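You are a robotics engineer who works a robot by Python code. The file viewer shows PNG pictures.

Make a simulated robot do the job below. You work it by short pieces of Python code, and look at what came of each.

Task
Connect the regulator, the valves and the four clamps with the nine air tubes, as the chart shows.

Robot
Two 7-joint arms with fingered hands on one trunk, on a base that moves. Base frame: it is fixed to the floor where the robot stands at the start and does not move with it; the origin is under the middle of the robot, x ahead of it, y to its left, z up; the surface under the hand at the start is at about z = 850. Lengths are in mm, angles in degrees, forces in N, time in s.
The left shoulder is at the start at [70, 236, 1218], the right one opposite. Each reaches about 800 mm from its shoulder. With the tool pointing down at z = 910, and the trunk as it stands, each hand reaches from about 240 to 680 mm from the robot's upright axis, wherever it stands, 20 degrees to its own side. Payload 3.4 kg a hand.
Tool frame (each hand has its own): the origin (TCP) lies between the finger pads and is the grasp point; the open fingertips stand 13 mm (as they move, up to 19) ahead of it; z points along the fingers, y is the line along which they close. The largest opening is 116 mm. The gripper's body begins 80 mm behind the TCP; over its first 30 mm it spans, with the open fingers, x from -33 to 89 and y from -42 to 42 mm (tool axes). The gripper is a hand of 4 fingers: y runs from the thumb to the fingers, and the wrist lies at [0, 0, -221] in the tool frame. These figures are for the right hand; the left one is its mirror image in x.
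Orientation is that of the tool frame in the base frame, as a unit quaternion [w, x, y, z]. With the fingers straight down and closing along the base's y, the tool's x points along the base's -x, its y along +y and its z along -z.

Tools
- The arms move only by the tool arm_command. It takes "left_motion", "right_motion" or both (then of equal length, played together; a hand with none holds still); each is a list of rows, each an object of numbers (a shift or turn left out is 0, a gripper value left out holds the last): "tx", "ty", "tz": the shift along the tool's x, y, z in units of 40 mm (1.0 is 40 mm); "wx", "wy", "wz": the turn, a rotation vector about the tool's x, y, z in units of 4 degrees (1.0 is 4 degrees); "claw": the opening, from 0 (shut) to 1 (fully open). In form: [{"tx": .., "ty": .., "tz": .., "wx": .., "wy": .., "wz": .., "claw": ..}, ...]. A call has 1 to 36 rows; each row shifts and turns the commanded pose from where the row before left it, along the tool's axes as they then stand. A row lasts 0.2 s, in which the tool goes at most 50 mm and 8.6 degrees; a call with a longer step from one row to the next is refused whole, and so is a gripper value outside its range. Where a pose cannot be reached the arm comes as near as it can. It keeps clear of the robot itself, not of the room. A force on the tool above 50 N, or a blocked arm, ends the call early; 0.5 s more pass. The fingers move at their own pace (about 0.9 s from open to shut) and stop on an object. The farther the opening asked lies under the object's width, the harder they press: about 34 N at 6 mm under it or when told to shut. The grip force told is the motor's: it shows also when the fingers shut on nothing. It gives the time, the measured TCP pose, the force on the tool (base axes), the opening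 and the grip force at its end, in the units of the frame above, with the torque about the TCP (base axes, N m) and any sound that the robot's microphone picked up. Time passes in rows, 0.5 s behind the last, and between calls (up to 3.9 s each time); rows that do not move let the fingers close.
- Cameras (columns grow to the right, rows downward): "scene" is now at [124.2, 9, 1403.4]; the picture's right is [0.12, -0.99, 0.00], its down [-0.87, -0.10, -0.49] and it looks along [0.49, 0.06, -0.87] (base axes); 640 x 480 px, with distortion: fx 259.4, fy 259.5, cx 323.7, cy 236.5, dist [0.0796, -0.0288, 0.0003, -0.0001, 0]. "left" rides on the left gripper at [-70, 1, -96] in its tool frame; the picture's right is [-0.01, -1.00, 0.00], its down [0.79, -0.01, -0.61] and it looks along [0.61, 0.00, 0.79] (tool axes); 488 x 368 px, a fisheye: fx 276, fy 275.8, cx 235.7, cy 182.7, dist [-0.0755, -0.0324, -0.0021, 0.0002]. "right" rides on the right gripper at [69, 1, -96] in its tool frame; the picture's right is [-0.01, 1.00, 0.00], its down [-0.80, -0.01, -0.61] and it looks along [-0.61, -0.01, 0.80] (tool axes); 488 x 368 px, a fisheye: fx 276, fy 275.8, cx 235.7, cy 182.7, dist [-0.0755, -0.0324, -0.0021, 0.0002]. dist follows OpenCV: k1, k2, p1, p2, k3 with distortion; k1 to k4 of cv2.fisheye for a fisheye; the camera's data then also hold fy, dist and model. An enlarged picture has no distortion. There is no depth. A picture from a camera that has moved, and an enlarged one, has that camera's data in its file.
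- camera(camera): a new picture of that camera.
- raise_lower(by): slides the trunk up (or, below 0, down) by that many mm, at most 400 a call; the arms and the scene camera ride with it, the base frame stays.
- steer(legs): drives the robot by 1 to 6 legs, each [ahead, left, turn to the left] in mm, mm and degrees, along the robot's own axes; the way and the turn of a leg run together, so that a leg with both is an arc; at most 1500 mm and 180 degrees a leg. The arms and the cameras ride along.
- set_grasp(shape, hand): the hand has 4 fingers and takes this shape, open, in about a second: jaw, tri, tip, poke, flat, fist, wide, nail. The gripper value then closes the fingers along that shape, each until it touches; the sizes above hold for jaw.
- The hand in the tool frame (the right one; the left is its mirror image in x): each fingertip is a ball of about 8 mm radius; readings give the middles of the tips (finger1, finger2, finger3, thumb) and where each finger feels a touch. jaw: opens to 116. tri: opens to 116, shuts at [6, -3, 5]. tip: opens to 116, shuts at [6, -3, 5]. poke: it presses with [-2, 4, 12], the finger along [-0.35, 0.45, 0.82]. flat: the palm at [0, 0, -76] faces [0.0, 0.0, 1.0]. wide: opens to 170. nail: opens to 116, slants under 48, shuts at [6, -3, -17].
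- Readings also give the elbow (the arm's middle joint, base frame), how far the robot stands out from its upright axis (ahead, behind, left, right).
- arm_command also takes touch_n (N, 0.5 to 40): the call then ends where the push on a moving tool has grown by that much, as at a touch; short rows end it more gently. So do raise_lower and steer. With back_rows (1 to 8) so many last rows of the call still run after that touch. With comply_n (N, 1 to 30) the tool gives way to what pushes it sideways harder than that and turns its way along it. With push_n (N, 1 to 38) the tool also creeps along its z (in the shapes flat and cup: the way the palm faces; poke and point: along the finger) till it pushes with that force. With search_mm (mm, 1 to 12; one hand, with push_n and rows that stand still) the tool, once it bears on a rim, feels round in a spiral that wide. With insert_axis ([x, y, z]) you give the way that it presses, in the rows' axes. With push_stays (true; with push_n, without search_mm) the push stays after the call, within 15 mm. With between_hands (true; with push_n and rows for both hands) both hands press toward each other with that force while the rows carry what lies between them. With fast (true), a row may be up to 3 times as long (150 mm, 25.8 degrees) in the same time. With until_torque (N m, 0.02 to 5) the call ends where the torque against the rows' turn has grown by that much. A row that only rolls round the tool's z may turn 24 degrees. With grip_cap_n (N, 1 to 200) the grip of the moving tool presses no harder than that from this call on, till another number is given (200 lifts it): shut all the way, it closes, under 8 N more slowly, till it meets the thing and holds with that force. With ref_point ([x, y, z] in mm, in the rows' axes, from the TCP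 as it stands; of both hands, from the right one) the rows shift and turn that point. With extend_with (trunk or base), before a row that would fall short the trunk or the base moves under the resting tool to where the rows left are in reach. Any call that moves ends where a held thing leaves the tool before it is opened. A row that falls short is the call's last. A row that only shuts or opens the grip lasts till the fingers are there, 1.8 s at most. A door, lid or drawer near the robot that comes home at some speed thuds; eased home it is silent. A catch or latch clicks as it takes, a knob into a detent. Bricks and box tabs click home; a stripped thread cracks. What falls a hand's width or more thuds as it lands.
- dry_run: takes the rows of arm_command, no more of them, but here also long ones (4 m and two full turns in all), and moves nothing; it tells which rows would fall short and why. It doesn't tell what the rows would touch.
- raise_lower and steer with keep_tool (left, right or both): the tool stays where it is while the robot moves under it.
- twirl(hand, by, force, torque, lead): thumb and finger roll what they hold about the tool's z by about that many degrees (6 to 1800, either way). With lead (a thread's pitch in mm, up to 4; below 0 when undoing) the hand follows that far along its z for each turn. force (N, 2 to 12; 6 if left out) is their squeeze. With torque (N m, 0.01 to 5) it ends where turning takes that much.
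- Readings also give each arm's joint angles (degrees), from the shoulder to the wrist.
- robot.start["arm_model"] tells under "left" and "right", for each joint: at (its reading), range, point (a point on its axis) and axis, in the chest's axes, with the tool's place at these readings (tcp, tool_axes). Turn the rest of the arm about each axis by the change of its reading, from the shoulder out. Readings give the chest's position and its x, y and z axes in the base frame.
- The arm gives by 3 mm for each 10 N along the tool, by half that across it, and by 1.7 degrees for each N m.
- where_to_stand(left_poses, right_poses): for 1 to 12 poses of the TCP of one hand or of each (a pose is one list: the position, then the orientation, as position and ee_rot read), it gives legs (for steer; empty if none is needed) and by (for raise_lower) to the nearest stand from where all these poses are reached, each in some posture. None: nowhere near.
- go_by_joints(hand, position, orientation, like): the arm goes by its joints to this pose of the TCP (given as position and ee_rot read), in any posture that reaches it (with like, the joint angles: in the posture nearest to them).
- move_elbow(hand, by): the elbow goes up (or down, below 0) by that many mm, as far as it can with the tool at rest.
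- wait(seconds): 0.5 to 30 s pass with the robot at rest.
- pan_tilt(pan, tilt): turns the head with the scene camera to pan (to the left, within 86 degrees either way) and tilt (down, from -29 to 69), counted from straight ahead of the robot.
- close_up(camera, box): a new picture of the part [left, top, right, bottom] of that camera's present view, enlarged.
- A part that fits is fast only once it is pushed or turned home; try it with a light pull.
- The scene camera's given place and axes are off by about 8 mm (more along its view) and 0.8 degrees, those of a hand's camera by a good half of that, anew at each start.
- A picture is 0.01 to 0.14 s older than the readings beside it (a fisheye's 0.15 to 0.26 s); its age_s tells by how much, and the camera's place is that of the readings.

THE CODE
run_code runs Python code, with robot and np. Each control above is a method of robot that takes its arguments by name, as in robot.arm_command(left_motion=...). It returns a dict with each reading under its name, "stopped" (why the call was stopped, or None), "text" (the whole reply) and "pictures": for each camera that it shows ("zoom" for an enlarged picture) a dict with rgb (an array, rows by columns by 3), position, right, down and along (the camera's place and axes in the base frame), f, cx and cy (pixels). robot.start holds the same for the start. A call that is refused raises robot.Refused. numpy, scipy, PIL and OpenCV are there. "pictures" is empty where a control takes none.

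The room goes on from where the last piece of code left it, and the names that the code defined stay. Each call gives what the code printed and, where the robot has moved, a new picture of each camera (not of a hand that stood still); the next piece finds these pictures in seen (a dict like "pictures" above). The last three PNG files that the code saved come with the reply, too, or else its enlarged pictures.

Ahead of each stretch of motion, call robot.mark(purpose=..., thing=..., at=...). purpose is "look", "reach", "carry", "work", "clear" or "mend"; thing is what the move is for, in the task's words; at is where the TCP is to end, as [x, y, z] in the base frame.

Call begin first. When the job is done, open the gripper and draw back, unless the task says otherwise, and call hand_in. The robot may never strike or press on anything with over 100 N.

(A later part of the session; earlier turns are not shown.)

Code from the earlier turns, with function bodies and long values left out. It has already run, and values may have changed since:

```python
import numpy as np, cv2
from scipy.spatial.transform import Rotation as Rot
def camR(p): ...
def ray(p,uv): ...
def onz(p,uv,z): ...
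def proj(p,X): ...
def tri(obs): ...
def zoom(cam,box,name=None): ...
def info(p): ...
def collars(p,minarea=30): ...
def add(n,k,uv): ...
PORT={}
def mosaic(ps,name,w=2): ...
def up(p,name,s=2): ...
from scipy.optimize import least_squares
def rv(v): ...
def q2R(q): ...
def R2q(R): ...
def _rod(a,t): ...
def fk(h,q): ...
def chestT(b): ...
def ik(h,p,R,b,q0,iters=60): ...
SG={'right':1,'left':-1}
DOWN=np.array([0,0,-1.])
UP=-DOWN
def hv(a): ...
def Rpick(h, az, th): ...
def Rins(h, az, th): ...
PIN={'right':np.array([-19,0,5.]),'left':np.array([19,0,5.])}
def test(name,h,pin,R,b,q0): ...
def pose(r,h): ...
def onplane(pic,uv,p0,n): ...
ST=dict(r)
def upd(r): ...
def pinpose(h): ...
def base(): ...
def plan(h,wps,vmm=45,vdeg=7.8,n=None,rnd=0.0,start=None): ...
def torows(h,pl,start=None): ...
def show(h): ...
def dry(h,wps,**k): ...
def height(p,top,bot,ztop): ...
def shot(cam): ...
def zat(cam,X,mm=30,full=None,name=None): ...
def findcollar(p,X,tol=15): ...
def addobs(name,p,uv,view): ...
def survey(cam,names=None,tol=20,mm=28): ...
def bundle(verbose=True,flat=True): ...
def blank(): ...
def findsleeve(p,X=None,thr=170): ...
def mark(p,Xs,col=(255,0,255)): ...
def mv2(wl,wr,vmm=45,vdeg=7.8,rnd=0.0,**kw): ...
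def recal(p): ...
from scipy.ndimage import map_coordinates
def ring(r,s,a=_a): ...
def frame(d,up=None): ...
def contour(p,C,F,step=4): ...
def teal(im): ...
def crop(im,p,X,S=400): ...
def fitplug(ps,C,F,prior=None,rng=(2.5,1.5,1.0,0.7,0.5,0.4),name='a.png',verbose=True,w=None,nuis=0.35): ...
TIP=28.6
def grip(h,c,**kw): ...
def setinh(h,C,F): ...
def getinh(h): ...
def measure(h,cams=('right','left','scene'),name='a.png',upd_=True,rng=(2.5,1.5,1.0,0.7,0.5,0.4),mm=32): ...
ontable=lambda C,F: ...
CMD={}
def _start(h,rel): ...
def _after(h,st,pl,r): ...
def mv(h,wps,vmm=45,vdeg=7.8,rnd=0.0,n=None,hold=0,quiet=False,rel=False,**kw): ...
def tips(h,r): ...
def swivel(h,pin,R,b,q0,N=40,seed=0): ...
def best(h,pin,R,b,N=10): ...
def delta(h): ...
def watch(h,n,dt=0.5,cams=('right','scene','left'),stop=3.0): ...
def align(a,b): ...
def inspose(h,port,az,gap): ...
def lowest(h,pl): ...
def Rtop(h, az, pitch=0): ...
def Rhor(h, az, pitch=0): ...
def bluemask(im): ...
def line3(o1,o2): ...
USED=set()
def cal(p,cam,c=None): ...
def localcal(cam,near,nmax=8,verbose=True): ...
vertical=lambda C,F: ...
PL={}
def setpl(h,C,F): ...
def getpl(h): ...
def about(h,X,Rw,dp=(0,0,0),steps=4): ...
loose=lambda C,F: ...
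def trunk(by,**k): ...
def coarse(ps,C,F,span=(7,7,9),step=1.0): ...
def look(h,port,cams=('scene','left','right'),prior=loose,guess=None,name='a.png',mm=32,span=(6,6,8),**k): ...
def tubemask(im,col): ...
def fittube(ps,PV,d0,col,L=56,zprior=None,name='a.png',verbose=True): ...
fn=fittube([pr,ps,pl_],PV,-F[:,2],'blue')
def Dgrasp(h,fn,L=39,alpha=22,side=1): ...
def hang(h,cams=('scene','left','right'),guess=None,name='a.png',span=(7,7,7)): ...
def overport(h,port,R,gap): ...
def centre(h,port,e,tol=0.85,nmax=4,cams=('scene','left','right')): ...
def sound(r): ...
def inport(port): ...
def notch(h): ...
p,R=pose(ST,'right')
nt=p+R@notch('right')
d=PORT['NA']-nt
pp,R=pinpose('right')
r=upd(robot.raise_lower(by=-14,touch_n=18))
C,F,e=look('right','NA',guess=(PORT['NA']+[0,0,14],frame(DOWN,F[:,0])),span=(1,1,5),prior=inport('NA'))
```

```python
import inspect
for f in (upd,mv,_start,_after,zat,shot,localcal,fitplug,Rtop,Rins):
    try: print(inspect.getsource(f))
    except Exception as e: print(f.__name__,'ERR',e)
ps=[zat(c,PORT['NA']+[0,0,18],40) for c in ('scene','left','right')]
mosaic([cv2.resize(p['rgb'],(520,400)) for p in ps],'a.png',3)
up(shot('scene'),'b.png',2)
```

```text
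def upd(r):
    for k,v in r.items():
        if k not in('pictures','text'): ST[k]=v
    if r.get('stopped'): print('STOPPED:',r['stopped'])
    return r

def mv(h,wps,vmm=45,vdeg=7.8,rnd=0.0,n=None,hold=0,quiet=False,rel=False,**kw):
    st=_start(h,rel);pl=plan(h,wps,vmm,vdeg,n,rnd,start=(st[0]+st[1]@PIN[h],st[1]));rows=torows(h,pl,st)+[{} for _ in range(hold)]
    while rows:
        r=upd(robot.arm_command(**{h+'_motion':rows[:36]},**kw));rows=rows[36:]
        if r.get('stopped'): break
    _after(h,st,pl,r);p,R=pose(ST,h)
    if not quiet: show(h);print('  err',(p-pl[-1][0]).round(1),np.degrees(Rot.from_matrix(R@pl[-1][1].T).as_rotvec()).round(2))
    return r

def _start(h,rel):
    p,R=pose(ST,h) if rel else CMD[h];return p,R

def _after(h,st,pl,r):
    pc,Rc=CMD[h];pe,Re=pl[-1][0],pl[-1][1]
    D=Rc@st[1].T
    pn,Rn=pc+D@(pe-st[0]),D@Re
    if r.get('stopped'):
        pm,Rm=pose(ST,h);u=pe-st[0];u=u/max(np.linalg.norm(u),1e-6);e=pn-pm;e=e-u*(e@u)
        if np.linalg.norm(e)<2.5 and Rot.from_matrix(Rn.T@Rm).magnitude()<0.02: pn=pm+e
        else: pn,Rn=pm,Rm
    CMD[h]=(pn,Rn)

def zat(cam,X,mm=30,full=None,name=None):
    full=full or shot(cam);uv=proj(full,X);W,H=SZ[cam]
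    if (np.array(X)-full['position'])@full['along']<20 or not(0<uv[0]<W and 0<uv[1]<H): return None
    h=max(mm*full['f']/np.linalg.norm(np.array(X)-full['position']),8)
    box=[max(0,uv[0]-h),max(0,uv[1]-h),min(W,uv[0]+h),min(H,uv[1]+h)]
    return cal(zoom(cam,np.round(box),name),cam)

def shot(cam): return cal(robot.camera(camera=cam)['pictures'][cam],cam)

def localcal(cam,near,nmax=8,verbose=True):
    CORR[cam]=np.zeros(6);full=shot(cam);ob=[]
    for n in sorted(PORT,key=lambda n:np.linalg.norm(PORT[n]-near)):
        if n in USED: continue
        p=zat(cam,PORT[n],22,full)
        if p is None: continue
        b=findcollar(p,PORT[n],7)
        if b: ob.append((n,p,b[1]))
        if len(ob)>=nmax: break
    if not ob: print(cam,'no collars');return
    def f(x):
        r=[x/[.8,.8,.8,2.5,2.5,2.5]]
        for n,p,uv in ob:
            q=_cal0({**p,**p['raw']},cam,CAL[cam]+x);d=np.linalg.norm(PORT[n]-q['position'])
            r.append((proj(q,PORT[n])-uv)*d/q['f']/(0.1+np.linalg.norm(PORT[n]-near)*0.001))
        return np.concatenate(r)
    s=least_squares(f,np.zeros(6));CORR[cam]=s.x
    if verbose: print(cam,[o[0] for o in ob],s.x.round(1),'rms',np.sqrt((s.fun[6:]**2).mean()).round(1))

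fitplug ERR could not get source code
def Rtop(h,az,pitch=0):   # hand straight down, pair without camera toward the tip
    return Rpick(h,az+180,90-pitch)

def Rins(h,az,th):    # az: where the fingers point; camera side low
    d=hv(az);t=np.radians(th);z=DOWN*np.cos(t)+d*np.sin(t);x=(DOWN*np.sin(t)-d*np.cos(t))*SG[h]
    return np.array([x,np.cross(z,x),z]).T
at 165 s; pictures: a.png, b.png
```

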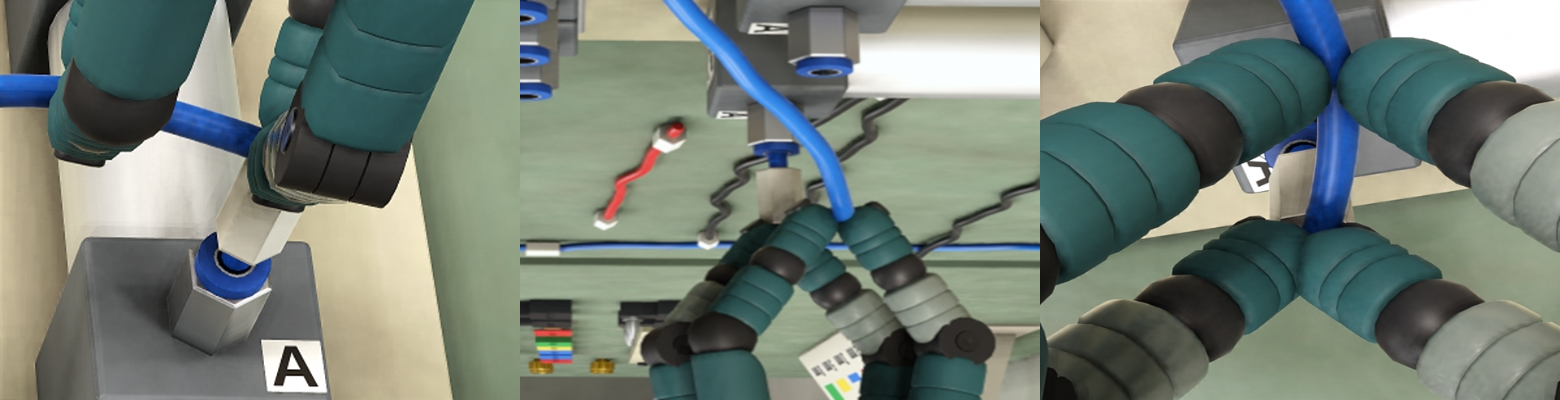

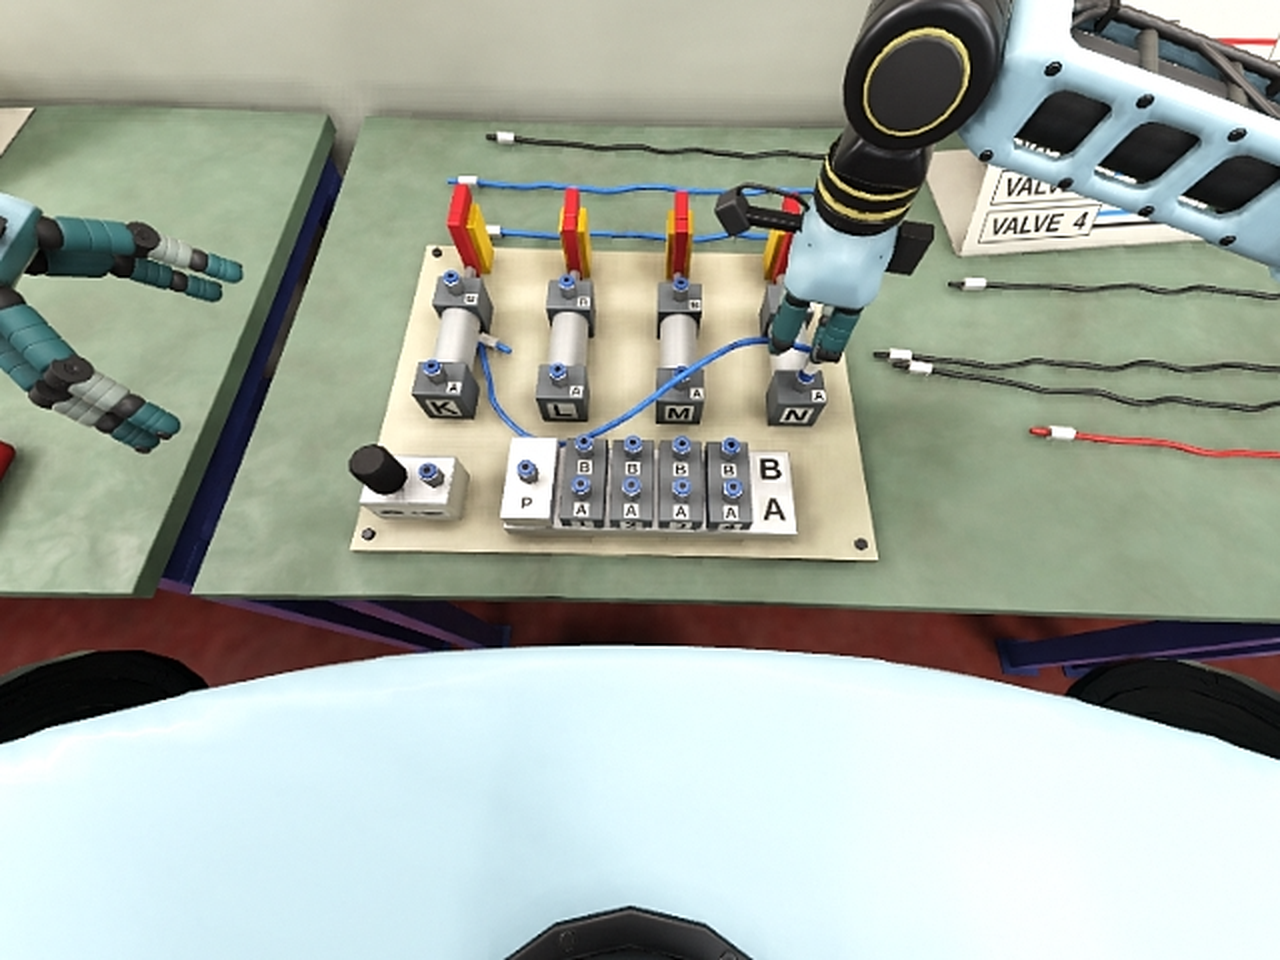

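```python
def heard(r): 
    print('heard:',r.get('heard'),'| F',r.get('right_ft_force'),r.get('left_ft_force'))
h='right';CMD[h]=pose(ST,h);p,R=pinpose(h)
robot.mark(purpose='work',thing='blue air tube plug into clamp N port A',at=(pose(ST,h)[0]+[-1.5,1.5,-6]).tolist())
r=mv(h,[(p+[-1.5,1.5,0],R)],n=1,hold=2,rel=True);heard(r)
r=upd(robot.raise_lower(by=-9,touch_n=10));heard(r);show(h);print(r['right_fingertips'],r.get('right_touch'))
C,F,e=look(h,'NA',prior=inport('NA'),guess=(PORT['NA']+[0,0,TIP-12],frame(DOWN,PL[h][1][:,0])),span=(3,3,6));print(F[:,2].round(3))
```

```text
right pinch [400.1 356.6 957.8] z [ 0.001 -0.004 -1.   ] F [0.2, 0.9, 6.9] w 0.0 gf 11.0 q [85.7, 45.1, -81.3, 115.5, 89.4, -96.7, 84.3] elbow [262.4, 65.2, 1156.1]
  err [ 0.1 -0.3 -3.4] [0.25 0.05 0.09]
heard: snap | F [0.2, 0.9, 6.9] [0.3, -0.4, -0.8]
STOPPED: the force on the tool changed by as much as was asked; the commanded pose is now the measured one
heard: None | F [-1.6, 1.5, 3.1] [0.8, 0.6, 0.1]
right pinch [401.7 356.4 955.9] z [ 0.002 -0.016 -1.   ] F [-1.6, 1.5, 3.1] w 0.0 gf 12.1 q [86.3, 44.6, -81.5, 115.2, 89.6, -97.3, 84.6] elbow [263.4, 67.0, 1154.6]
[[19.0, 10.2, 6.4], [-18.7, 2.4, 2.9], [-19.5, -8.5, 5.9], [19.2, -5.6, 7.0]] None
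plug [388.53 320.46 941.79] d [-0.022 -0.023 -1.   ] az -133.3 pts [78, 33, 50] inl 0.84 nuis [[0.0, 0.0], [-0.0, -0.0], [-0.0, -0.0]]
tip-port [ -0.86  -0.76 -16.06]
[-0.022 -0.023 -1.   ]
at 167 s; pictures: scene, right, left, a.png
```

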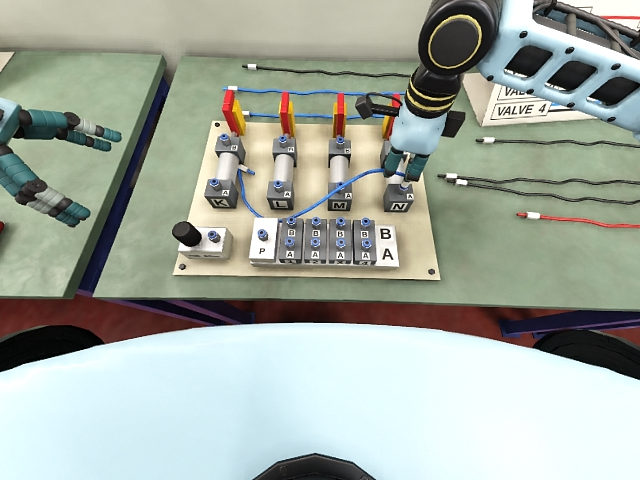

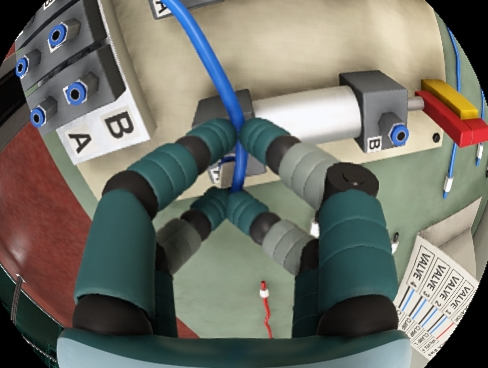

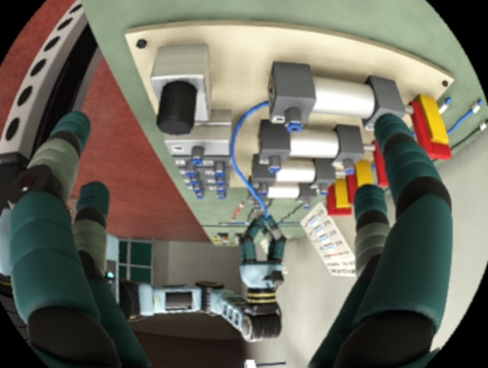

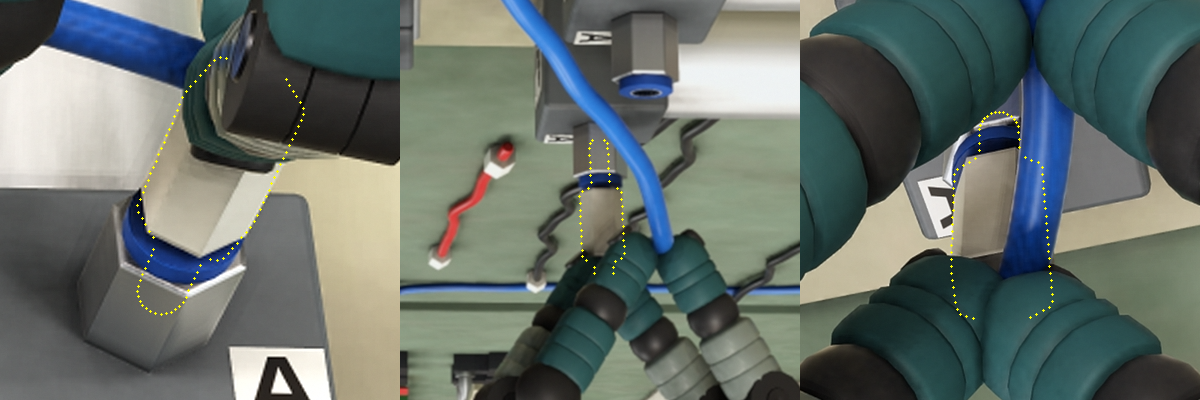

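```python
USED.add('NA') if isinstance(USED,set) else USED.append('NA')
for c in ('scene','left'): localcal(c,PORT['LA'],6)
X=np.array([430,635,870.])
ps=[zat(c,X,110) for c in ('scene','left')]
up(ps[0],'a.png',1);up(ps[1],'b.png',1)
print([p['rgb'].shape for p in ps],USED)
```

```text
scene ['LA', '1B', 'P', '2B', 'LB', 'KA'] [ 0.  -0.1 -0.   0.4  0.2 -0.2] rms 0.1
left ['LA', '1B', 'P', '2B', 'LB', 'KA'] [-1.1 -0.4  0.3  1.4 -0.9 -0.7] rms 0.3
[(480, 640, 3), (488, 488, 3)] {'NA'}
at 167 s; pictures: a.png, b.png
```

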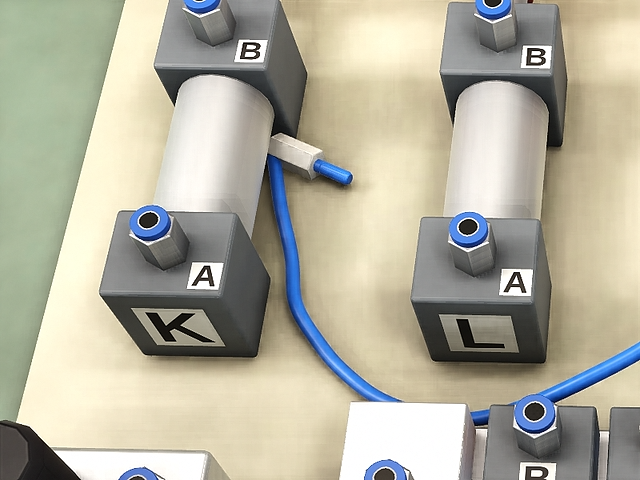

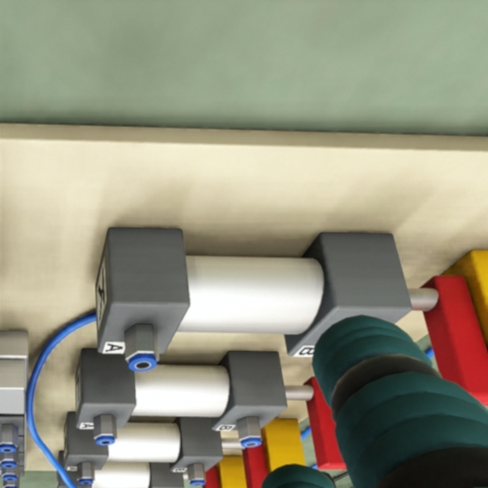

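```python
h='right';CMD[h]=pose(ST,h);p,R=pinpose(h)
robot.mark(purpose='clear',thing='blue air tube at clamp N port A',at=(pose(ST,h)[0]+[0,10,45]).tolist())
r=mv(h,[(p+[0,0,2],R,0.17),(p+[0,0,3],R)],n=2,quiet=True)
r=mv(h,[(p+[0,10,45],R)],hold=2);heard(r)
for c in ('scene','left','right'): localcal(c,PORT['MA'],6)
X=np.array([380,470,910.])
ps=[zat(c,X,170) for c in ('scene','left','right')]
mosaic([cv2.resize(p['rgb'],(int(p['rgb'].shape[1]*480/p['rgb'].shape[0]),480)) for p in ps[:1]],'a.png',1)
up(ps[1],'b.png',1)
```

```text
right pinch [ 402.   367.7 1000.1] z [ 0.004 -0.012 -1.   ] F [-0.3, -0.3, -0.2] w 21.6 gf 0.0 q [90.2, 42.0, -77.6, 113.3, 94.6, -101.9, 85.9] elbow [272.0, 79.2, 1165.2]
  err [ 0.3  1.2 -0.9] [ 0.23 -0.11  0.16]
heard: None | F [-0.3, -0.3, -0.2] [-0.1, -0.4, 0.0]
scene ['MA', '3B', '4B', '2B', 'MB', '1B'] [ 0.  -0.1 -0.   0.4  0.1  0.1] rms 0.1
left ['2B', '1B', '3A', 'LA', '2A', '1A'] [-0.7 -0.2  0.3  1.3 -1.3 -0.3] rms 0.2
right ['3B', '4B', '3A', '4A', '2A', 'NB'] [ 0.3 -0.2  3.5 -0.9  0.4 -0.8] rms 0.4
at 169 s; pictures: scene, right, a.png, b.png
```

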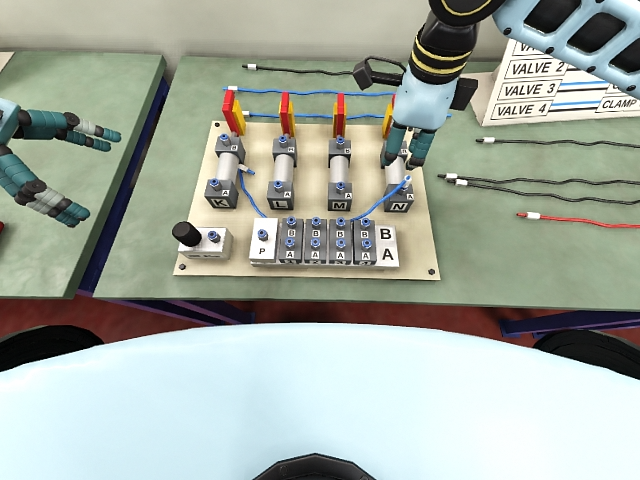

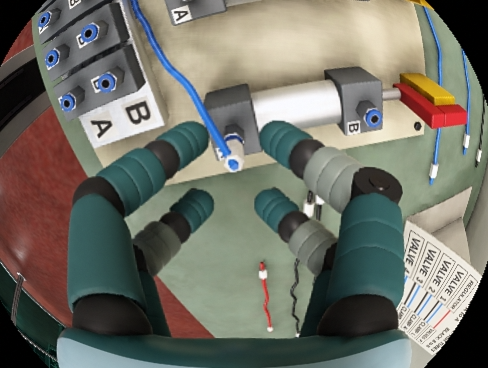

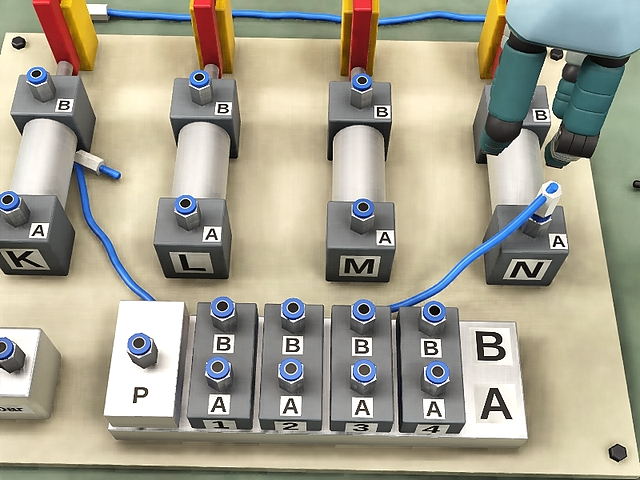

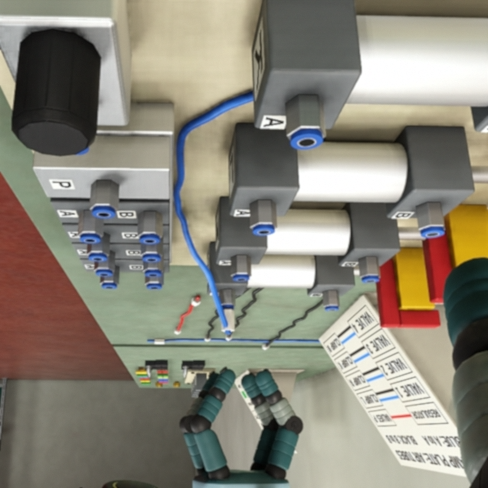

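```python
from scipy.interpolate import CubicSpline
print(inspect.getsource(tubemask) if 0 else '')
def trace(ps,pts,col,step=25,name='a.png',fix0=False,wsm=0.002,wp=0.0005,iters=2):
    pts=np.array(pts,float);al=np.r_[0,np.cumsum(np.linalg.norm(np.diff(pts,axis=0),axis=1))]
    n=int(al[-1]/step)+2;u=np.linspace(0,al[-1],n);P0=np.array([np.interp(u,al,pts[:,k]) for k in range(3)]).T
    s=np.linspace(0,al[-1],n*5);B=CubicSpline(u,np.eye(n),bc_type='natural')(s);T=np.gradient(P0,axis=0);Fr=np.array([frame(t/np.linalg.norm(t)) for t in T])
    from scipy import ndimage
    Ds=[]
    for p in ps:
        m=tubemask(p['rgb'],col);d=cv2.distanceTransform(m,cv2.DIST_L2,5);d=cv2.GaussianBlur(d,(0,0),1.0)
        sk=((d>=ndimage.maximum_filter(d,3)-0.6)&(d>0.9)).astype(np.uint8)
        Ds.append(cv2.GaussianBlur(cv2.distanceTransform(1-sk,cv2.DIST_L2,5),(0,0),1.0))
    def P(x): x=x.reshape(n,2);return P0+Fr[:,:,0]*x[:,:1]+Fr[:,:,1]*x[:,1:]
    def res(x,c):
        Q=P(x);X=B@Q;r=[]
        for p,D in zip(ps,Ds):
            uv=proj(p,X);v=map_coordinates(D,[uv[:,1],uv[:,0]],order=1,mode='nearest')*((X-p['position'])@p['along'])/p['f']
            r.append(v/np.sqrt(1+(v/c)**2))
        r+= [np.sqrt(wsm)*np.diff(Q,2,axis=0).ravel()*5,np.sqrt(wp)*x*5,np.minimum(X[:,2]-852,0)]
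        return np.concatenate(r)
    x=np.zeros(2*n)
    for c in (8,4,2.5): x=least_squares(res,x,args=(c,),diff_step=None,x_scale=1.0,max_nfev=40).x
    X=CubicSpline(u,P(x),bc_type='natural')(np.linspace(0,al[-1],400));a2=np.r_[0,np.cumsum(np.linalg.norm(np.diff(X,axis=0),axis=1))]
    fn=lambda a:np.array([np.interp(a,a2,X[:,k]) for k in range(3)]);fn.L=a2[-1]
    if name: mosaic([cv2.resize(mark(p,[fn(a) for a in np.arange(0,fn.L,20)],(255,255,0)),(int(p['rgb'].shape[1]*480/p['rgb'].shape[0]),480)) if not isinstance(mark(p,[fn(0)]),dict) else None for p in ps],name,len(ps))
    return fn
ps=[zat(c,X,170) for c in ('scene','left','right')]
print(type(mark(ps[0],[X])))
guess=[(388.8,320.6,956),(370,355,920),(352,390,885),(342,440,864),(340,500,863),(340,560,863),(345,590,863),(375,625,863),(410,645,863),(465,658,866)]
fn=trace(ps,guess,'blue')
for a in np.arange(0,fn.L,20): print(a,fn(a).round(0))
```

```text
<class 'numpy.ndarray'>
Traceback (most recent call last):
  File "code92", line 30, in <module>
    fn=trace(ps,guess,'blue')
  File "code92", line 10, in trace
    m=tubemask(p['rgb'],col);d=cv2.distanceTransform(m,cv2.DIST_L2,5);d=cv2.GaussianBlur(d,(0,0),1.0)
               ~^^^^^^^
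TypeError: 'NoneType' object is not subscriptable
at 169 s; pictures: 1460_zoom.png, 1462_zoom.png
```

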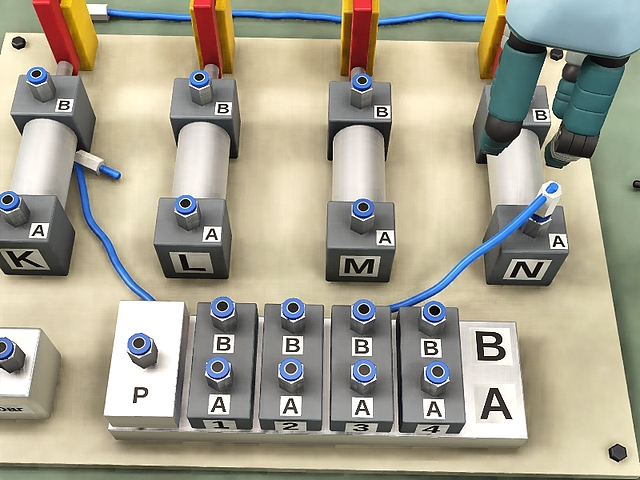

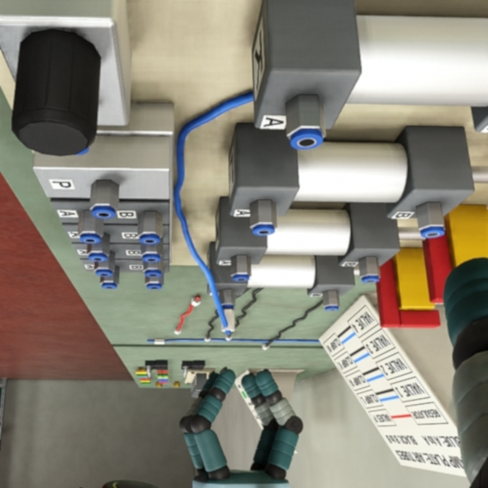

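```python
ps=[zat('scene',X,170),zat('left',X,170),zat('right',(360,370,900),90)]
ps=[p for p in ps if p is not None]
fn=trace(ps,guess,'blue')
for a in np.arange(0,fn.L,20): print(a,fn(a).round(0))
s=shot('scene')
def P_(p,uv,z): return onz(p,uv,z).round(0)
p=ps[0]
print('P block top corners',[P_(p,uv,903) for uv in [(120,302),(187,303),(107,420),(178,421)]])
print('K front corner bottom',P_(p,(67,276),859.5),'L',P_(p,(157,278),859.5),P_(p,(224,279),859.5),'reg',P_(p,(38,329),895))
```

```text
0.0 [389. 320. 955.]
20.0 [382. 332. 941.]
40.0 [376. 345. 927.]
60.0 [370. 359. 914.]
80.0 [363. 372. 901.]
100.0 [353. 386. 890.]
120.0 [347. 403. 881.]
140.0 [343. 422. 876.]
160.0 [341. 441. 875.]
180.0 [338. 461. 872.]
200.0 [338. 481. 868.]
220.0 [339. 500. 865.]
240.0 [339. 520. 863.]
260.0 [340. 540. 863.]
280.0 [342. 560. 863.]
300.0 [346. 579. 864.]
320.0 [354. 597. 867.]
340.0 [366. 614. 870.]
360.0 [380. 627. 871.]
380.0 [398. 637. 871.]
400.0 [417. 642. 869.]
420.0 [436. 649. 870.]
440.0 [454. 657. 871.]
P block top corners [array([333., 604., 903.]), array([333., 559., 903.]), array([250., 603., 903.]), array([249., 559., 903.])]
K front corner bottom [379. 658. 860.] L [377. 591. 860.] [376. 540. 860.] reg [317. 659. 895.]
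at 169 s; pictures: a.png
```

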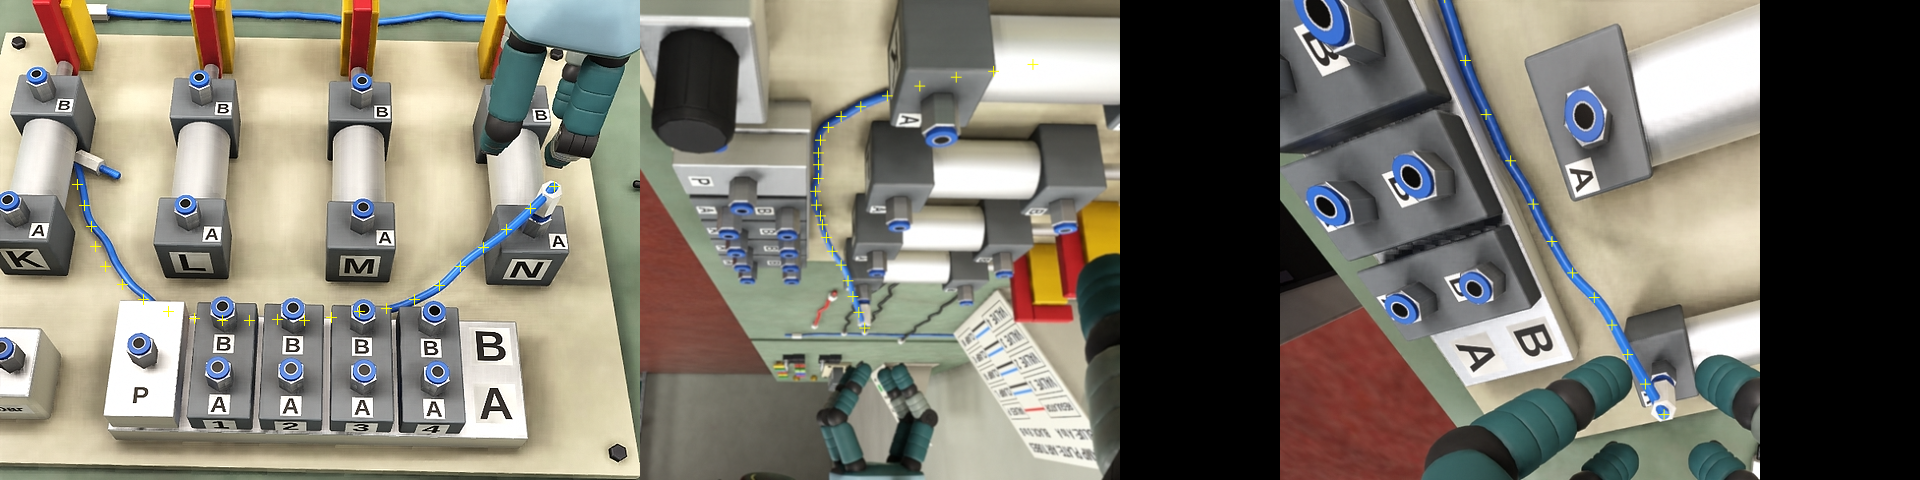

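```python
p0,R0=pose(ST,'right')
pz=zat('left',p0+R0@[19,0,-45],95)
im=pz['rgb'].copy()
for y in range(-60,61,10):
    for z in range(-120,21,10):
        uv=proj(pz,p0+R0@[19,y,z])*2
        
im=cv2.resize(pz['rgb'],None,fx=2,fy=2,interpolation=cv2.INTER_CUBIC)
for y in range(-60,61,10):
    for z in range(-120,21,10):
        uv=(proj(pz,p0+R0@[19,y,z])+0.5)*2-0.5
        cv2.circle(im,tuple(int(round(v)) for v in np.ravel(uv)),3 if (y==0 or z==0) else 2,(255,0,255) if (y==0 or z==0) else (255,255,0),-1)
from PIL import Image
Image.fromarray(im).save('a.png');print(ST['right_fingertips'])
```

```text
[[18.7, 18.1, 3.5], [-19.2, 17.4, 3.5], [-18.6, -17.8, 4.5], [19.2, -17.6, 4.3]]
at 169 s; pictures: a.png
```

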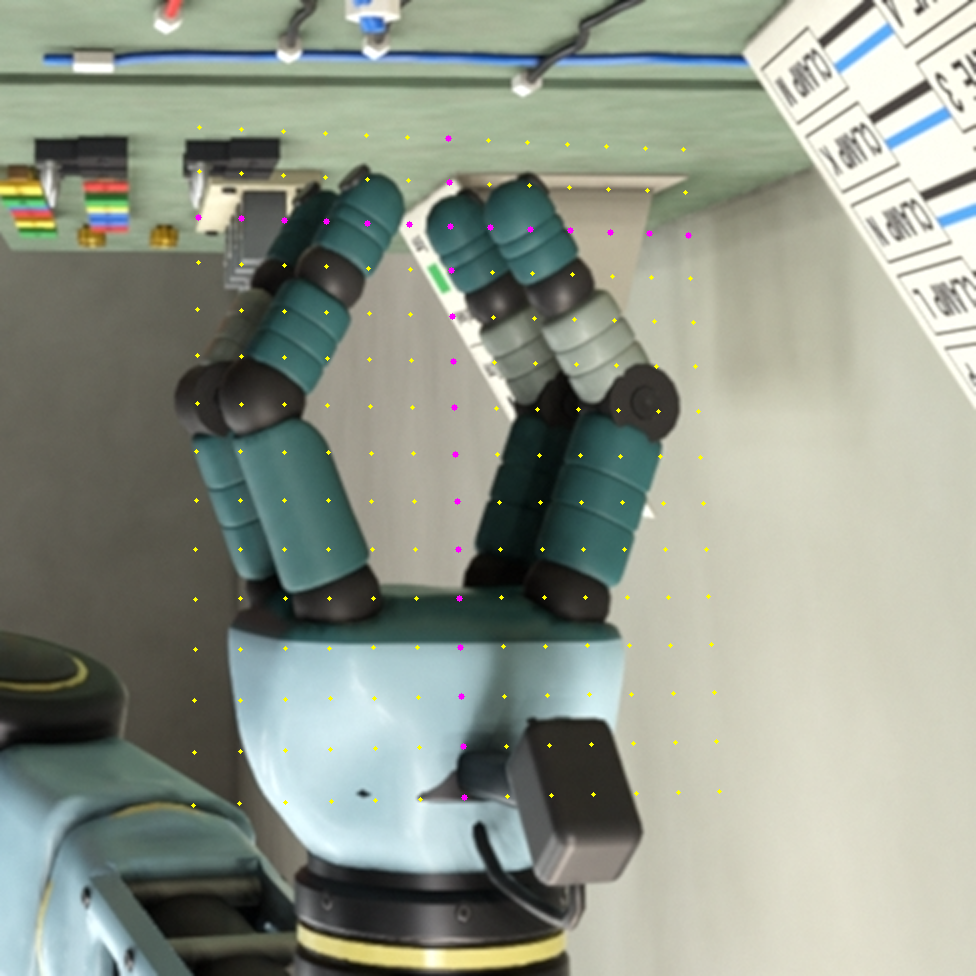

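```python
localcal('scene',PORT['LA'],6,False)
p=zat('scene',np.array([420,625,880.]),110)
print('K top',[P_(p,uv,906) for uv in [(118,211),(235,210),(100,290),(222,290)]])
m=tubemask(p['rgb'],'blue')
up(p,'a.png',2)
```

```text
K top [array([415., 700., 906.]), array([416., 652., 906.]), array([378., 701., 906.]), array([378., 652., 906.])]
at 169 s; pictures: a.png
```

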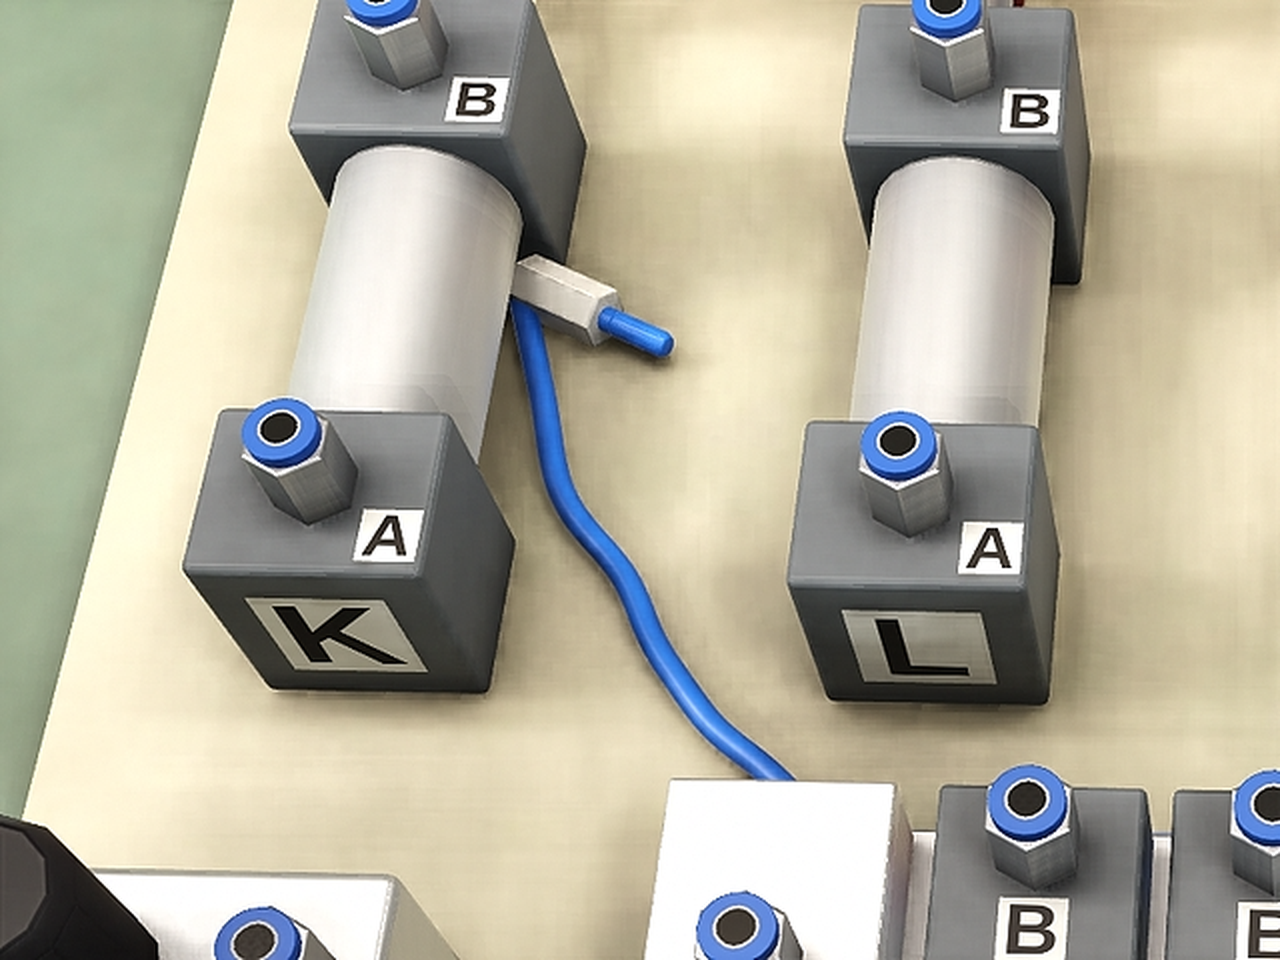

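```python
TP=np.array([onz(p,np.array(uv)/2,863.2) for uv in [(525,320),(540,400),(555,480),(590,535),(625,585),(650,640),(690,700),(730,745),(775,775)]]);print(TP.round(1))
print('K top',[P_(p,np.array(uv)/2,906) for uv in [(220,410),(446,412),(183,570),(420,577)]])
print('L top',[P_(p,np.array(uv)/2,906) for uv in [(806,422),(1038,425),(787,585),(1034,590)]])
print('L bot',[P_(p,np.array(uv)/2,859.5) for uv in [(828,700),(1047,703)]],'Kbot',[P_(p,np.array(uv)/2,859.5) for uv in [(272,688),(488,692)]])
print('LB top',[P_(p,np.array(uv)/2,906) for uv in [(860,5),(1072,8),(845,140),(1074,146)]])
print('P top',[P_(p,np.array(uv)/2,903) for uv in [(670,780),(897,785)]],'reg',P_(p,np.array([393,876])/2,903))
th=np.arctan2(PORT['KB'][1]-PORT['KA'][1],PORT['KB'][0]-PORT['KA'][0]);Rp=rv(np.array([0,0,np.degrees(th)])) if 0 else Rot.from_rotvec([0,0,th]).as_matrix()
BOX=[]  # centre, half sizes in plate axes
for c in 'KLMN':
    for e in 'AB': BOX.append((np.r_[PORT[c+e][:2],882.5],np.array([19,24.5,23.5])))
    BOX.append((np.r_[PORT[c+'B'][:2]+[75,-2],907],np.array([32,16,49])))
BOX.append((np.r_[(PORT['P'][:2]+(PORT['4A'][:2]+PORT['4B'][:2])/2)/2,881],np.array([42,115,22])))
BOX.append((np.array([292,470,866.]),np.array([47,143,9])))
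BOX.append((np.array([290,690,881.]),np.array([27,42,22])))
BOX.append((np.array([290,705,930.]),np.array([18,18,32])))
def sdf(X,extra=()):
    X=np.atleast_2d(X);d=X[:,2]-np.where((X[:,0]>220)&(X[:,0]<622)&(X[:,1]>243)&(X[:,1]<755),859.5,849.3);o=[]
    for c,hs in BOX:
        q=np.abs((X-c)@Rp)-hs;o.append(np.linalg.norm(np.maximum(q,0),axis=1)+np.minimum(q.max(1),0))
    for c in 'KLMN':
        a=np.r_[PORT[c+'A'][:2],883];b=np.r_[PORT[c+'B'][:2],883];t=np.clip((X-a)@(b-a)/((b-a)@(b-a)),0,1);o.append(np.linalg.norm(X-a-t[:,None]*(b-a),axis=1)-21.5)
    for n,P in PORT.items():
        if n in extra: continue
        top=P[2]+(30 if n in USED else 0);o.append(np.hypot(np.maximum(np.linalg.norm(X[:,:2]-P[:2],axis=1)-9,0),np.maximum(X[:,2]-top,0)))
    return np.min(o,axis=0),d
def handpts(h,w=12):
    P=[];r=[];kn=39+w*0.24
    for x in(19,-19):
        for s in(1,-1):
            for t in np.linspace(0,1,7): P.append([x,s*((8+w/2)*(1-t)+kn*t),5-43*t]);r.append(8+2*t)
            for t in np.linspace(0.25,1,4): P.append([x,s*(kn*(1-t)+27*t),-38-42*t]);r.append(10)
            P.append([x*0.8,s*22,-98]);r.append(22)
    P.append([72*SG[h],0,-102]);r.append(22);P.append([-62*SG[h],0,-110]);r.append(22)
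    return np.array(P),np.array(r)
def clear(h,pin,R,w=12,extra=()):
    P,r=handpts(h,w);X=pin+(P-PIN[h])@R.T;o,d=sdf(X,extra);return (o-r).min(),(d-r).min()
res=[]
al=np.r_[0,np.cumsum(np.linalg.norm(np.diff(TP,axis=0),axis=1))]
for s in np.arange(20,al[-1],5):
    G=np.array([np.interp(s,al,TP[:,k]) for k in range(3)]);t=np.array([np.interp(s-6,al,TP[:,k])-np.interp(s+6,al,TP[:,k]) for k in range(3)]);a0=np.degrees(np.arctan2(t[1],t[0]))
    for flip in(0,180):
      for da in range(-45,46,5):
        for pit in(0,10,20,30):
            for roll in(-10,0,10):
                R=Rtop('right',a0+flip+da,pit)@Rot.from_rotvec([np.radians(roll),0,0]).as_matrix()
                c=clear('right',G+[0,0,1.5],R,14);res.append((round(c[0],1),round(c[1],1),s,G.round(0).tolist(),round(a0),flip,da,pit,roll))
res.sort(key=lambda r:-r[0]);[print(r) for r in res[:12]];print([r for r in res if abs(r[6])<=25][:4])
print(Rtop('right',0,20).round(2))
```

```text
[[474.8 660.7 863.2]
 [452.6 654.5 863.2]
 [431.  648.5 863.2]
 [416.5 639.1 863.2]
 [403.6 630.  863.2]
 [389.7 623.1 863.2]
 [374.9 613.  863.2]
 [363.9 603.5 863.2]
 [356.8 593.4 863.2]]
K top [array([418., 704., 906.]), array([418., 658., 906.]), array([380., 704., 906.]), array([378., 657., 906.])]
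L top [array([416., 584., 906.]), array([415., 536., 906.]), array([376., 584., 906.]), array([375., 535., 906.])]
L bot [array([377., 584., 860.]), array([376., 537., 860.])] Kbot [array([380., 704., 860.]), array([379., 658., 860.])]
LB top [array([528., 581., 906.]), array([527., 534., 906.]), array([489., 581., 906.]), array([488., 532., 906.])]
P top [array([334., 604., 903.]), array([333., 560., 903.])] reg [314. 654. 903.]
(np.float64(3.8), np.float64(-8.1), np.float64(120.0), [369.0, 608.0, 863.0], 41, 0, 30, 10, -10)
(np.float64(3.7), np.float64(-1.5), np.float64(70.0), [411.0, 635.0, 863.0], 35, 180, 45, 0, -10)
(np.float64(3.7), np.float64(1.2), np.float64(70.0), [411.0, 635.0, 863.0], 35, 180, 45, 0, 0)
(np.float64(3.4), np.float64(-1.5), np.float64(65.0), [415.0, 638.0, 863.0], 35, 180, 45, 0, 10)
(np.float64(3.1), np.float64(-12.0), np.float64(120.0), [369.0, 608.0, 863.0], 41, 0, 25, 20, 0)
(np.float64(2.9), np.float64(-5.5), np.float64(60.0), [419.0, 641.0, 863.0], 34, 180, 45, 10, 0)
(np.float64(2.8), np.float64(-14.5), np.float64(120.0), [369.0, 608.0, 863.0], 41, 0, 30, 20, -10)
(np.float64(2.8), np.float64(-8.1), np.float64(120.0), [369.0, 608.0, 863.0], 41, 0, 35, 10, -10)
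(np.float64(2.7), np.float64(-8.1), np.float64(60.0), [419.0, 641.0, 863.0], 34, 180, 45, 10, -10)
(np.float64(2.2), np.float64(-1.5), np.float64(70.0), [411.0, 635.0, 863.0], 35, 180, 45, 0, 10)
(np.float64(2.2), np.float64(1.2), np.float64(115.0), [373.0, 611.0, 863.0], 39, 0, 35, 0, 0)
(np.float64(2.1), np.float64(-8.1), np.float64(65.0), [415.0, 638.0, 863.0], 35, 180, 45, 10, -10)
[(np.float64(3.1), np.float64(-12.0), np.float64(120.0), [369.0, 608.0, 863.0], 41, 0, 25, 20, 0), (np.float64(2.0), np.float64(-5.5), np.float64(120.0), [369.0, 608.0, 863.0], 41, 0, 25, 10, 0), (np.float64(1.9), np.float64(-14.5), np.float64(125.0), [365.0, 604.0, 863.0], 46, 0, 20, 20, -10), (np.float64(1.5), np.float64(-14.5), np.float64(120.0), [369.0, 608.0, 863.0], 41, 0, 20, 20, 10)]
[[-0.94  0.   -0.34]
 [ 0.    1.    0.  ]
 [ 0.34  0.   -0.94]]
at 169 s; pictures: none, as the robot has not moved
```

```python
res=[]
for s in np.arange(55,al[-1],2.5):
    G=np.array([np.interp(s,al,TP[:,k]) for k in range(3)]);t=np.array([np.interp(s-6,al,TP[:,k])-np.interp(s+6,al,TP[:,k]) for k in range(3)]);a0=np.degrees(np.arctan2(t[1],t[0]))
    for flip in(0,180):
      for da in range(-45,46,5):
        for pit in(0,-8,-16,-25):
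            for roll in(-8,0,8):
                R=Rtop('right',a0+flip+da,pit)@Rot.from_rotvec([np.radians(roll),0,0]).as_matrix()
                c=clear('right',G+[0,0,1.5],R,14)
                if c[1]>-0.5: res.append((round(float(c[0]),1),round(float(c[1]),1),float(s),G.round(0).tolist(),round(a0),flip,da,pit,roll))
res.sort(key=lambda r:-r[0])
for f in(0,180):
    for lim in (45,35,25): print(f,lim,[r for r in res if r[5]==f and abs(r[6])<=lim][:2])
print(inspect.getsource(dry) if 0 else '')
for G,az,pit in (((371,610,864.5),72,-8),((371,610,864.5),-108,-8),((411,635,864.5),-100,-4)):
    test('g','right',np.array(G),Rtop('right',az,pit),base(),ST['right_joint angles'])
for az in (-135,-90,-45,0,45,90):
    R=Rtop('right',az,0);test(f'2A {az}','right',PORT['2A']+[0,0,60]-38*hv(az),R,base(),ST['right_joint angles'])
```

```text
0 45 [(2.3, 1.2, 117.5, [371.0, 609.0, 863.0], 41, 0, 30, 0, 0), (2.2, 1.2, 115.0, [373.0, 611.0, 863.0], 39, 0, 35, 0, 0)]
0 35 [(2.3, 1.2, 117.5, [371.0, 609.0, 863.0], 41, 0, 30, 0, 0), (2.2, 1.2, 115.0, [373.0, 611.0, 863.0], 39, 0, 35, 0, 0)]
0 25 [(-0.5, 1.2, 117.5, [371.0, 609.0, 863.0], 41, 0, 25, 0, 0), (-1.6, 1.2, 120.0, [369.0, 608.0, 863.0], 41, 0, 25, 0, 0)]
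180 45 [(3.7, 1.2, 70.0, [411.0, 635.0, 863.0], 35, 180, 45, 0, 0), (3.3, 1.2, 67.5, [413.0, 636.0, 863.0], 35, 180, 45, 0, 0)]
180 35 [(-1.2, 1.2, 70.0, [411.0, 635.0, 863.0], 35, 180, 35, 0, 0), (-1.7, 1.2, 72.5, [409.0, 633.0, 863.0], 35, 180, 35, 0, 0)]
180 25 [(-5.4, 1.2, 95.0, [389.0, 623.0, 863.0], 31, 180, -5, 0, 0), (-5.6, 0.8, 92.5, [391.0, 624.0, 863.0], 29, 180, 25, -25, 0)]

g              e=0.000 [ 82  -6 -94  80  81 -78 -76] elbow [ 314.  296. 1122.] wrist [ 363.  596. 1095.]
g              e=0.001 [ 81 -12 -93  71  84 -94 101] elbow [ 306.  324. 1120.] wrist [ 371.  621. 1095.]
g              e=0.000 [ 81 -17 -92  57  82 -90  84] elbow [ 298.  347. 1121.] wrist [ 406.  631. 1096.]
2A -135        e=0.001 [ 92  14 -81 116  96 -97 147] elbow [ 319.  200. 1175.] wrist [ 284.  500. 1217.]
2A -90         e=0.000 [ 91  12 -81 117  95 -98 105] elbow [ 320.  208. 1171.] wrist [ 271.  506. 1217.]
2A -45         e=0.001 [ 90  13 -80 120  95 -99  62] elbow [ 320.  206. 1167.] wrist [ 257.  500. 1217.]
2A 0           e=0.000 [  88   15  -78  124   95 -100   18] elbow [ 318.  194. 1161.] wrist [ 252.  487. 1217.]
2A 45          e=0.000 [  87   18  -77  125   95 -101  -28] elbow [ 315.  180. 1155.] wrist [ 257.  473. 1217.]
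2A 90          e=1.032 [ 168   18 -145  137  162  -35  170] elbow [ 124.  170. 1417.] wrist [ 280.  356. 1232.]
at 169 s; pictures: none, as the robot has not moved
```

```python
PIN['right']=np.array([-19.,0,9]);PIN['left']=np.array([19.,0,9])   # the pair away from the camera grips, the camera pair pushes
def Rd(h,az,el=0):
    e=np.radians(el);u=hv(az)*np.cos(e)+UP*np.sin(e);z=hv(az)*np.sin(e)+DOWN*np.cos(e);x=u*SG[h];return np.array([x,np.cross(z,x),z]).T
def notch(h):
    T=np.array(ST[h+'_fingertips']);k=T[:,0]*SG[h]>0;return T[k].mean(0)
res=[]
for s in np.arange(105,128,2.5):
    G=np.array([np.interp(s,al,TP[:,k]) for k in range(3)])
    for az in range(55,86,3):
        for off in(-2,0,2):
            for el in(0,5,10,15,20):
                for roll in(-5,0,5):
                    R=Rd('right',az,el)@Rot.from_rotvec([np.radians(roll),0,0]).as_matrix();g=G+[0,0,1.5]+off*hv(131)
                    c=clear('right',g,R,16);res.append((round(float(c[0]),1),round(float(c[1]),1),float(s),g.round(1).tolist(),az,off,el,roll))
res.sort(key=lambda r:-r[0]);[print(r) for r in res[:8]];[print(r) for r in [r for r in res if r[5]==0 and r[7]==0][:4]]
b=base();print(b)
test('grip','right',np.array([371,609,865.]),Rd('right',71,5),b,ST['right_joint angles'])
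for el in(30,45): test('hand','right',np.array([310,440,1030.]),Rd('right',80,el),b,ST['right_joint angles'])
test('take','left',np.array([325,520,1040.]),Rd('left',80,-10),b,ST['left_joint angles'])
test('take','left',np.array([325,520,1040.]),Rd('left',80,15),b,ST['left_joint angles'])
for az in(90,60,45,0): test(f'2A {az}','left',PORT['2A']+[0,0,60]-38*hv(az),Rd('left',az),b,ST['left_joint angles'])
```

```text
(3.4, -0.2, 115.0, [373.9, 609.5, 864.7], 79, -2, 0, 5)
(3.2, -0.2, 115.0, [373.9, 609.5, 864.7], 76, -2, 0, 5)
(3.2, -0.2, 115.0, [372.6, 611.0, 864.7], 76, 0, 0, 5)
(2.8, 1.2, 115.0, [371.3, 612.5, 864.7], 73, 2, 0, 0)
(2.8, 1.2, 115.0, [373.9, 609.5, 864.7], 76, -2, 0, 0)
(2.7, -0.2, 117.5, [372.0, 607.9, 864.7], 76, -2, 0, 5)
(2.6, 1.2, 115.0, [372.6, 611.0, 864.7], 76, 0, 0, 0)
(2.5, -0.2, 115.0, [371.3, 612.5, 864.7], 73, 2, 0, 5)
(2.6, 1.2, 115.0, [372.6, 611.0, 864.7], 76, 0, 0, 0)
(2.0, 1.2, 112.5, [374.5, 612.7, 864.7], 76, 0, 5, 0)
(2.0, 1.2, 115.0, [372.6, 611.0, 864.7], 73, 0, 0, 0)
(1.9, 1.2, 115.0, [372.6, 611.0, 864.7], 79, 0, 0, 0)
(-16.4, 478.9, -0.8, 1162.2)
grip           e=0.000 [ 79  -9 -91  76  78 -83 104] elbow [ 309.  307. 1112.] wrist [ 367.  606. 1096.]
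hand           e=0.000 [ 83  48 -67 136  97 -76  97] elbow [ 247.   53. 1150.] wrist [ 289.  341. 1239.]
hand           e=0.006 [ 74  62 -63 142  97 -59  88] elbow [ 193.   10. 1132.] wrist [ 282.  292. 1207.]
take           e=0.001 [101  42 -81 123 -71  89  75] elbow [ 274.  871. 1210.] wrist [ 331.  577. 1264.]
take           e=0.002 [105  21 -84 113 -74 110  84] elbow [ 311.  781. 1234.] wrist [ 314.  478. 1268.]
2A 90          e=0.000 [100  18 -87 122 -79  90 104] elbow [ 319.  769. 1210.] wrist [ 271.  468. 1217.]
2A 60          e=0.000 [100  19 -87 124 -79  90  76] elbow [ 319.  770. 1211.] wrist [ 261.  470. 1217.]
2A 45          e=0.001 [100  19 -87 125 -78  90  62] elbow [ 318.  772. 1211.] wrist [ 257.  474. 1217.]
2A 0           e=0.000 [100  22 -87 128 -78  90  17] elbow [ 315.  785. 1212.] wrist [ 252.  487. 1217.]
at 169 s; pictures: none, as the robot has not moved
```

```python
h='right';G=np.array([372.6,611.0,864.7]);R=Rd(h,76)
robot.mark(purpose='reach',thing='blue air tube near its free end',at=(G-R@PIN[h]).tolist())
r=mv(h,[(G+[0,-50,120],R,0.13),(G+[0,0,95],R),(G+[0,0,45],R)],rnd=0.4,hold=2)
for c in ('scene','right'): localcal(c,PORT['LA'],6)
p0,R0=pose(ST,h);T=[p0+R0@t for t in np.array(ST[h+'_fingertips'])];print(np.round(T,1))
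ps=[zat(c,G+[0,10,25],70) for c in ('scene','right')]
mosaic([cv2.resize(mark(q,T+[G]+list(TP)),(640,int(640*q['rgb'].shape[0]/q['rgb'].shape[1]))) for q in ps],'a.png',2)
```

```text
right pinch [372.  613.2 912.1] z [ 0.003  0.005 -1.   ] F [0.1, -0.7, -0.2] w 15.4 gf 0.0 q [85.3, -12.9, -88.7, 71.4, 84.6, -90.3, 97.6] elbow [311.7, 331.3, 1141.2]
  err [-0.6  2.2  2.5] [ 0.3  -0.2   0.03]
scene ['LA', '1B', 'P', '2B', 'LB', 'MA'] [ 0.1 -0.1 -0.   0.4  0.2 -0.1] rms 0.1
right ['LA', '1B', '2B', 'LB', 'KA', 'R'] [ 2.4  1.4 -0.6 -2.8 -1.1 -3. ] rms 0.4
[[396.1 646.1 917.6]
 [387.3 610.2 915.8]
 [357.2 616.8 916.4]
 [366.7 652.7 917.6]]
at 171 s; pictures: scene, right, a.png
```

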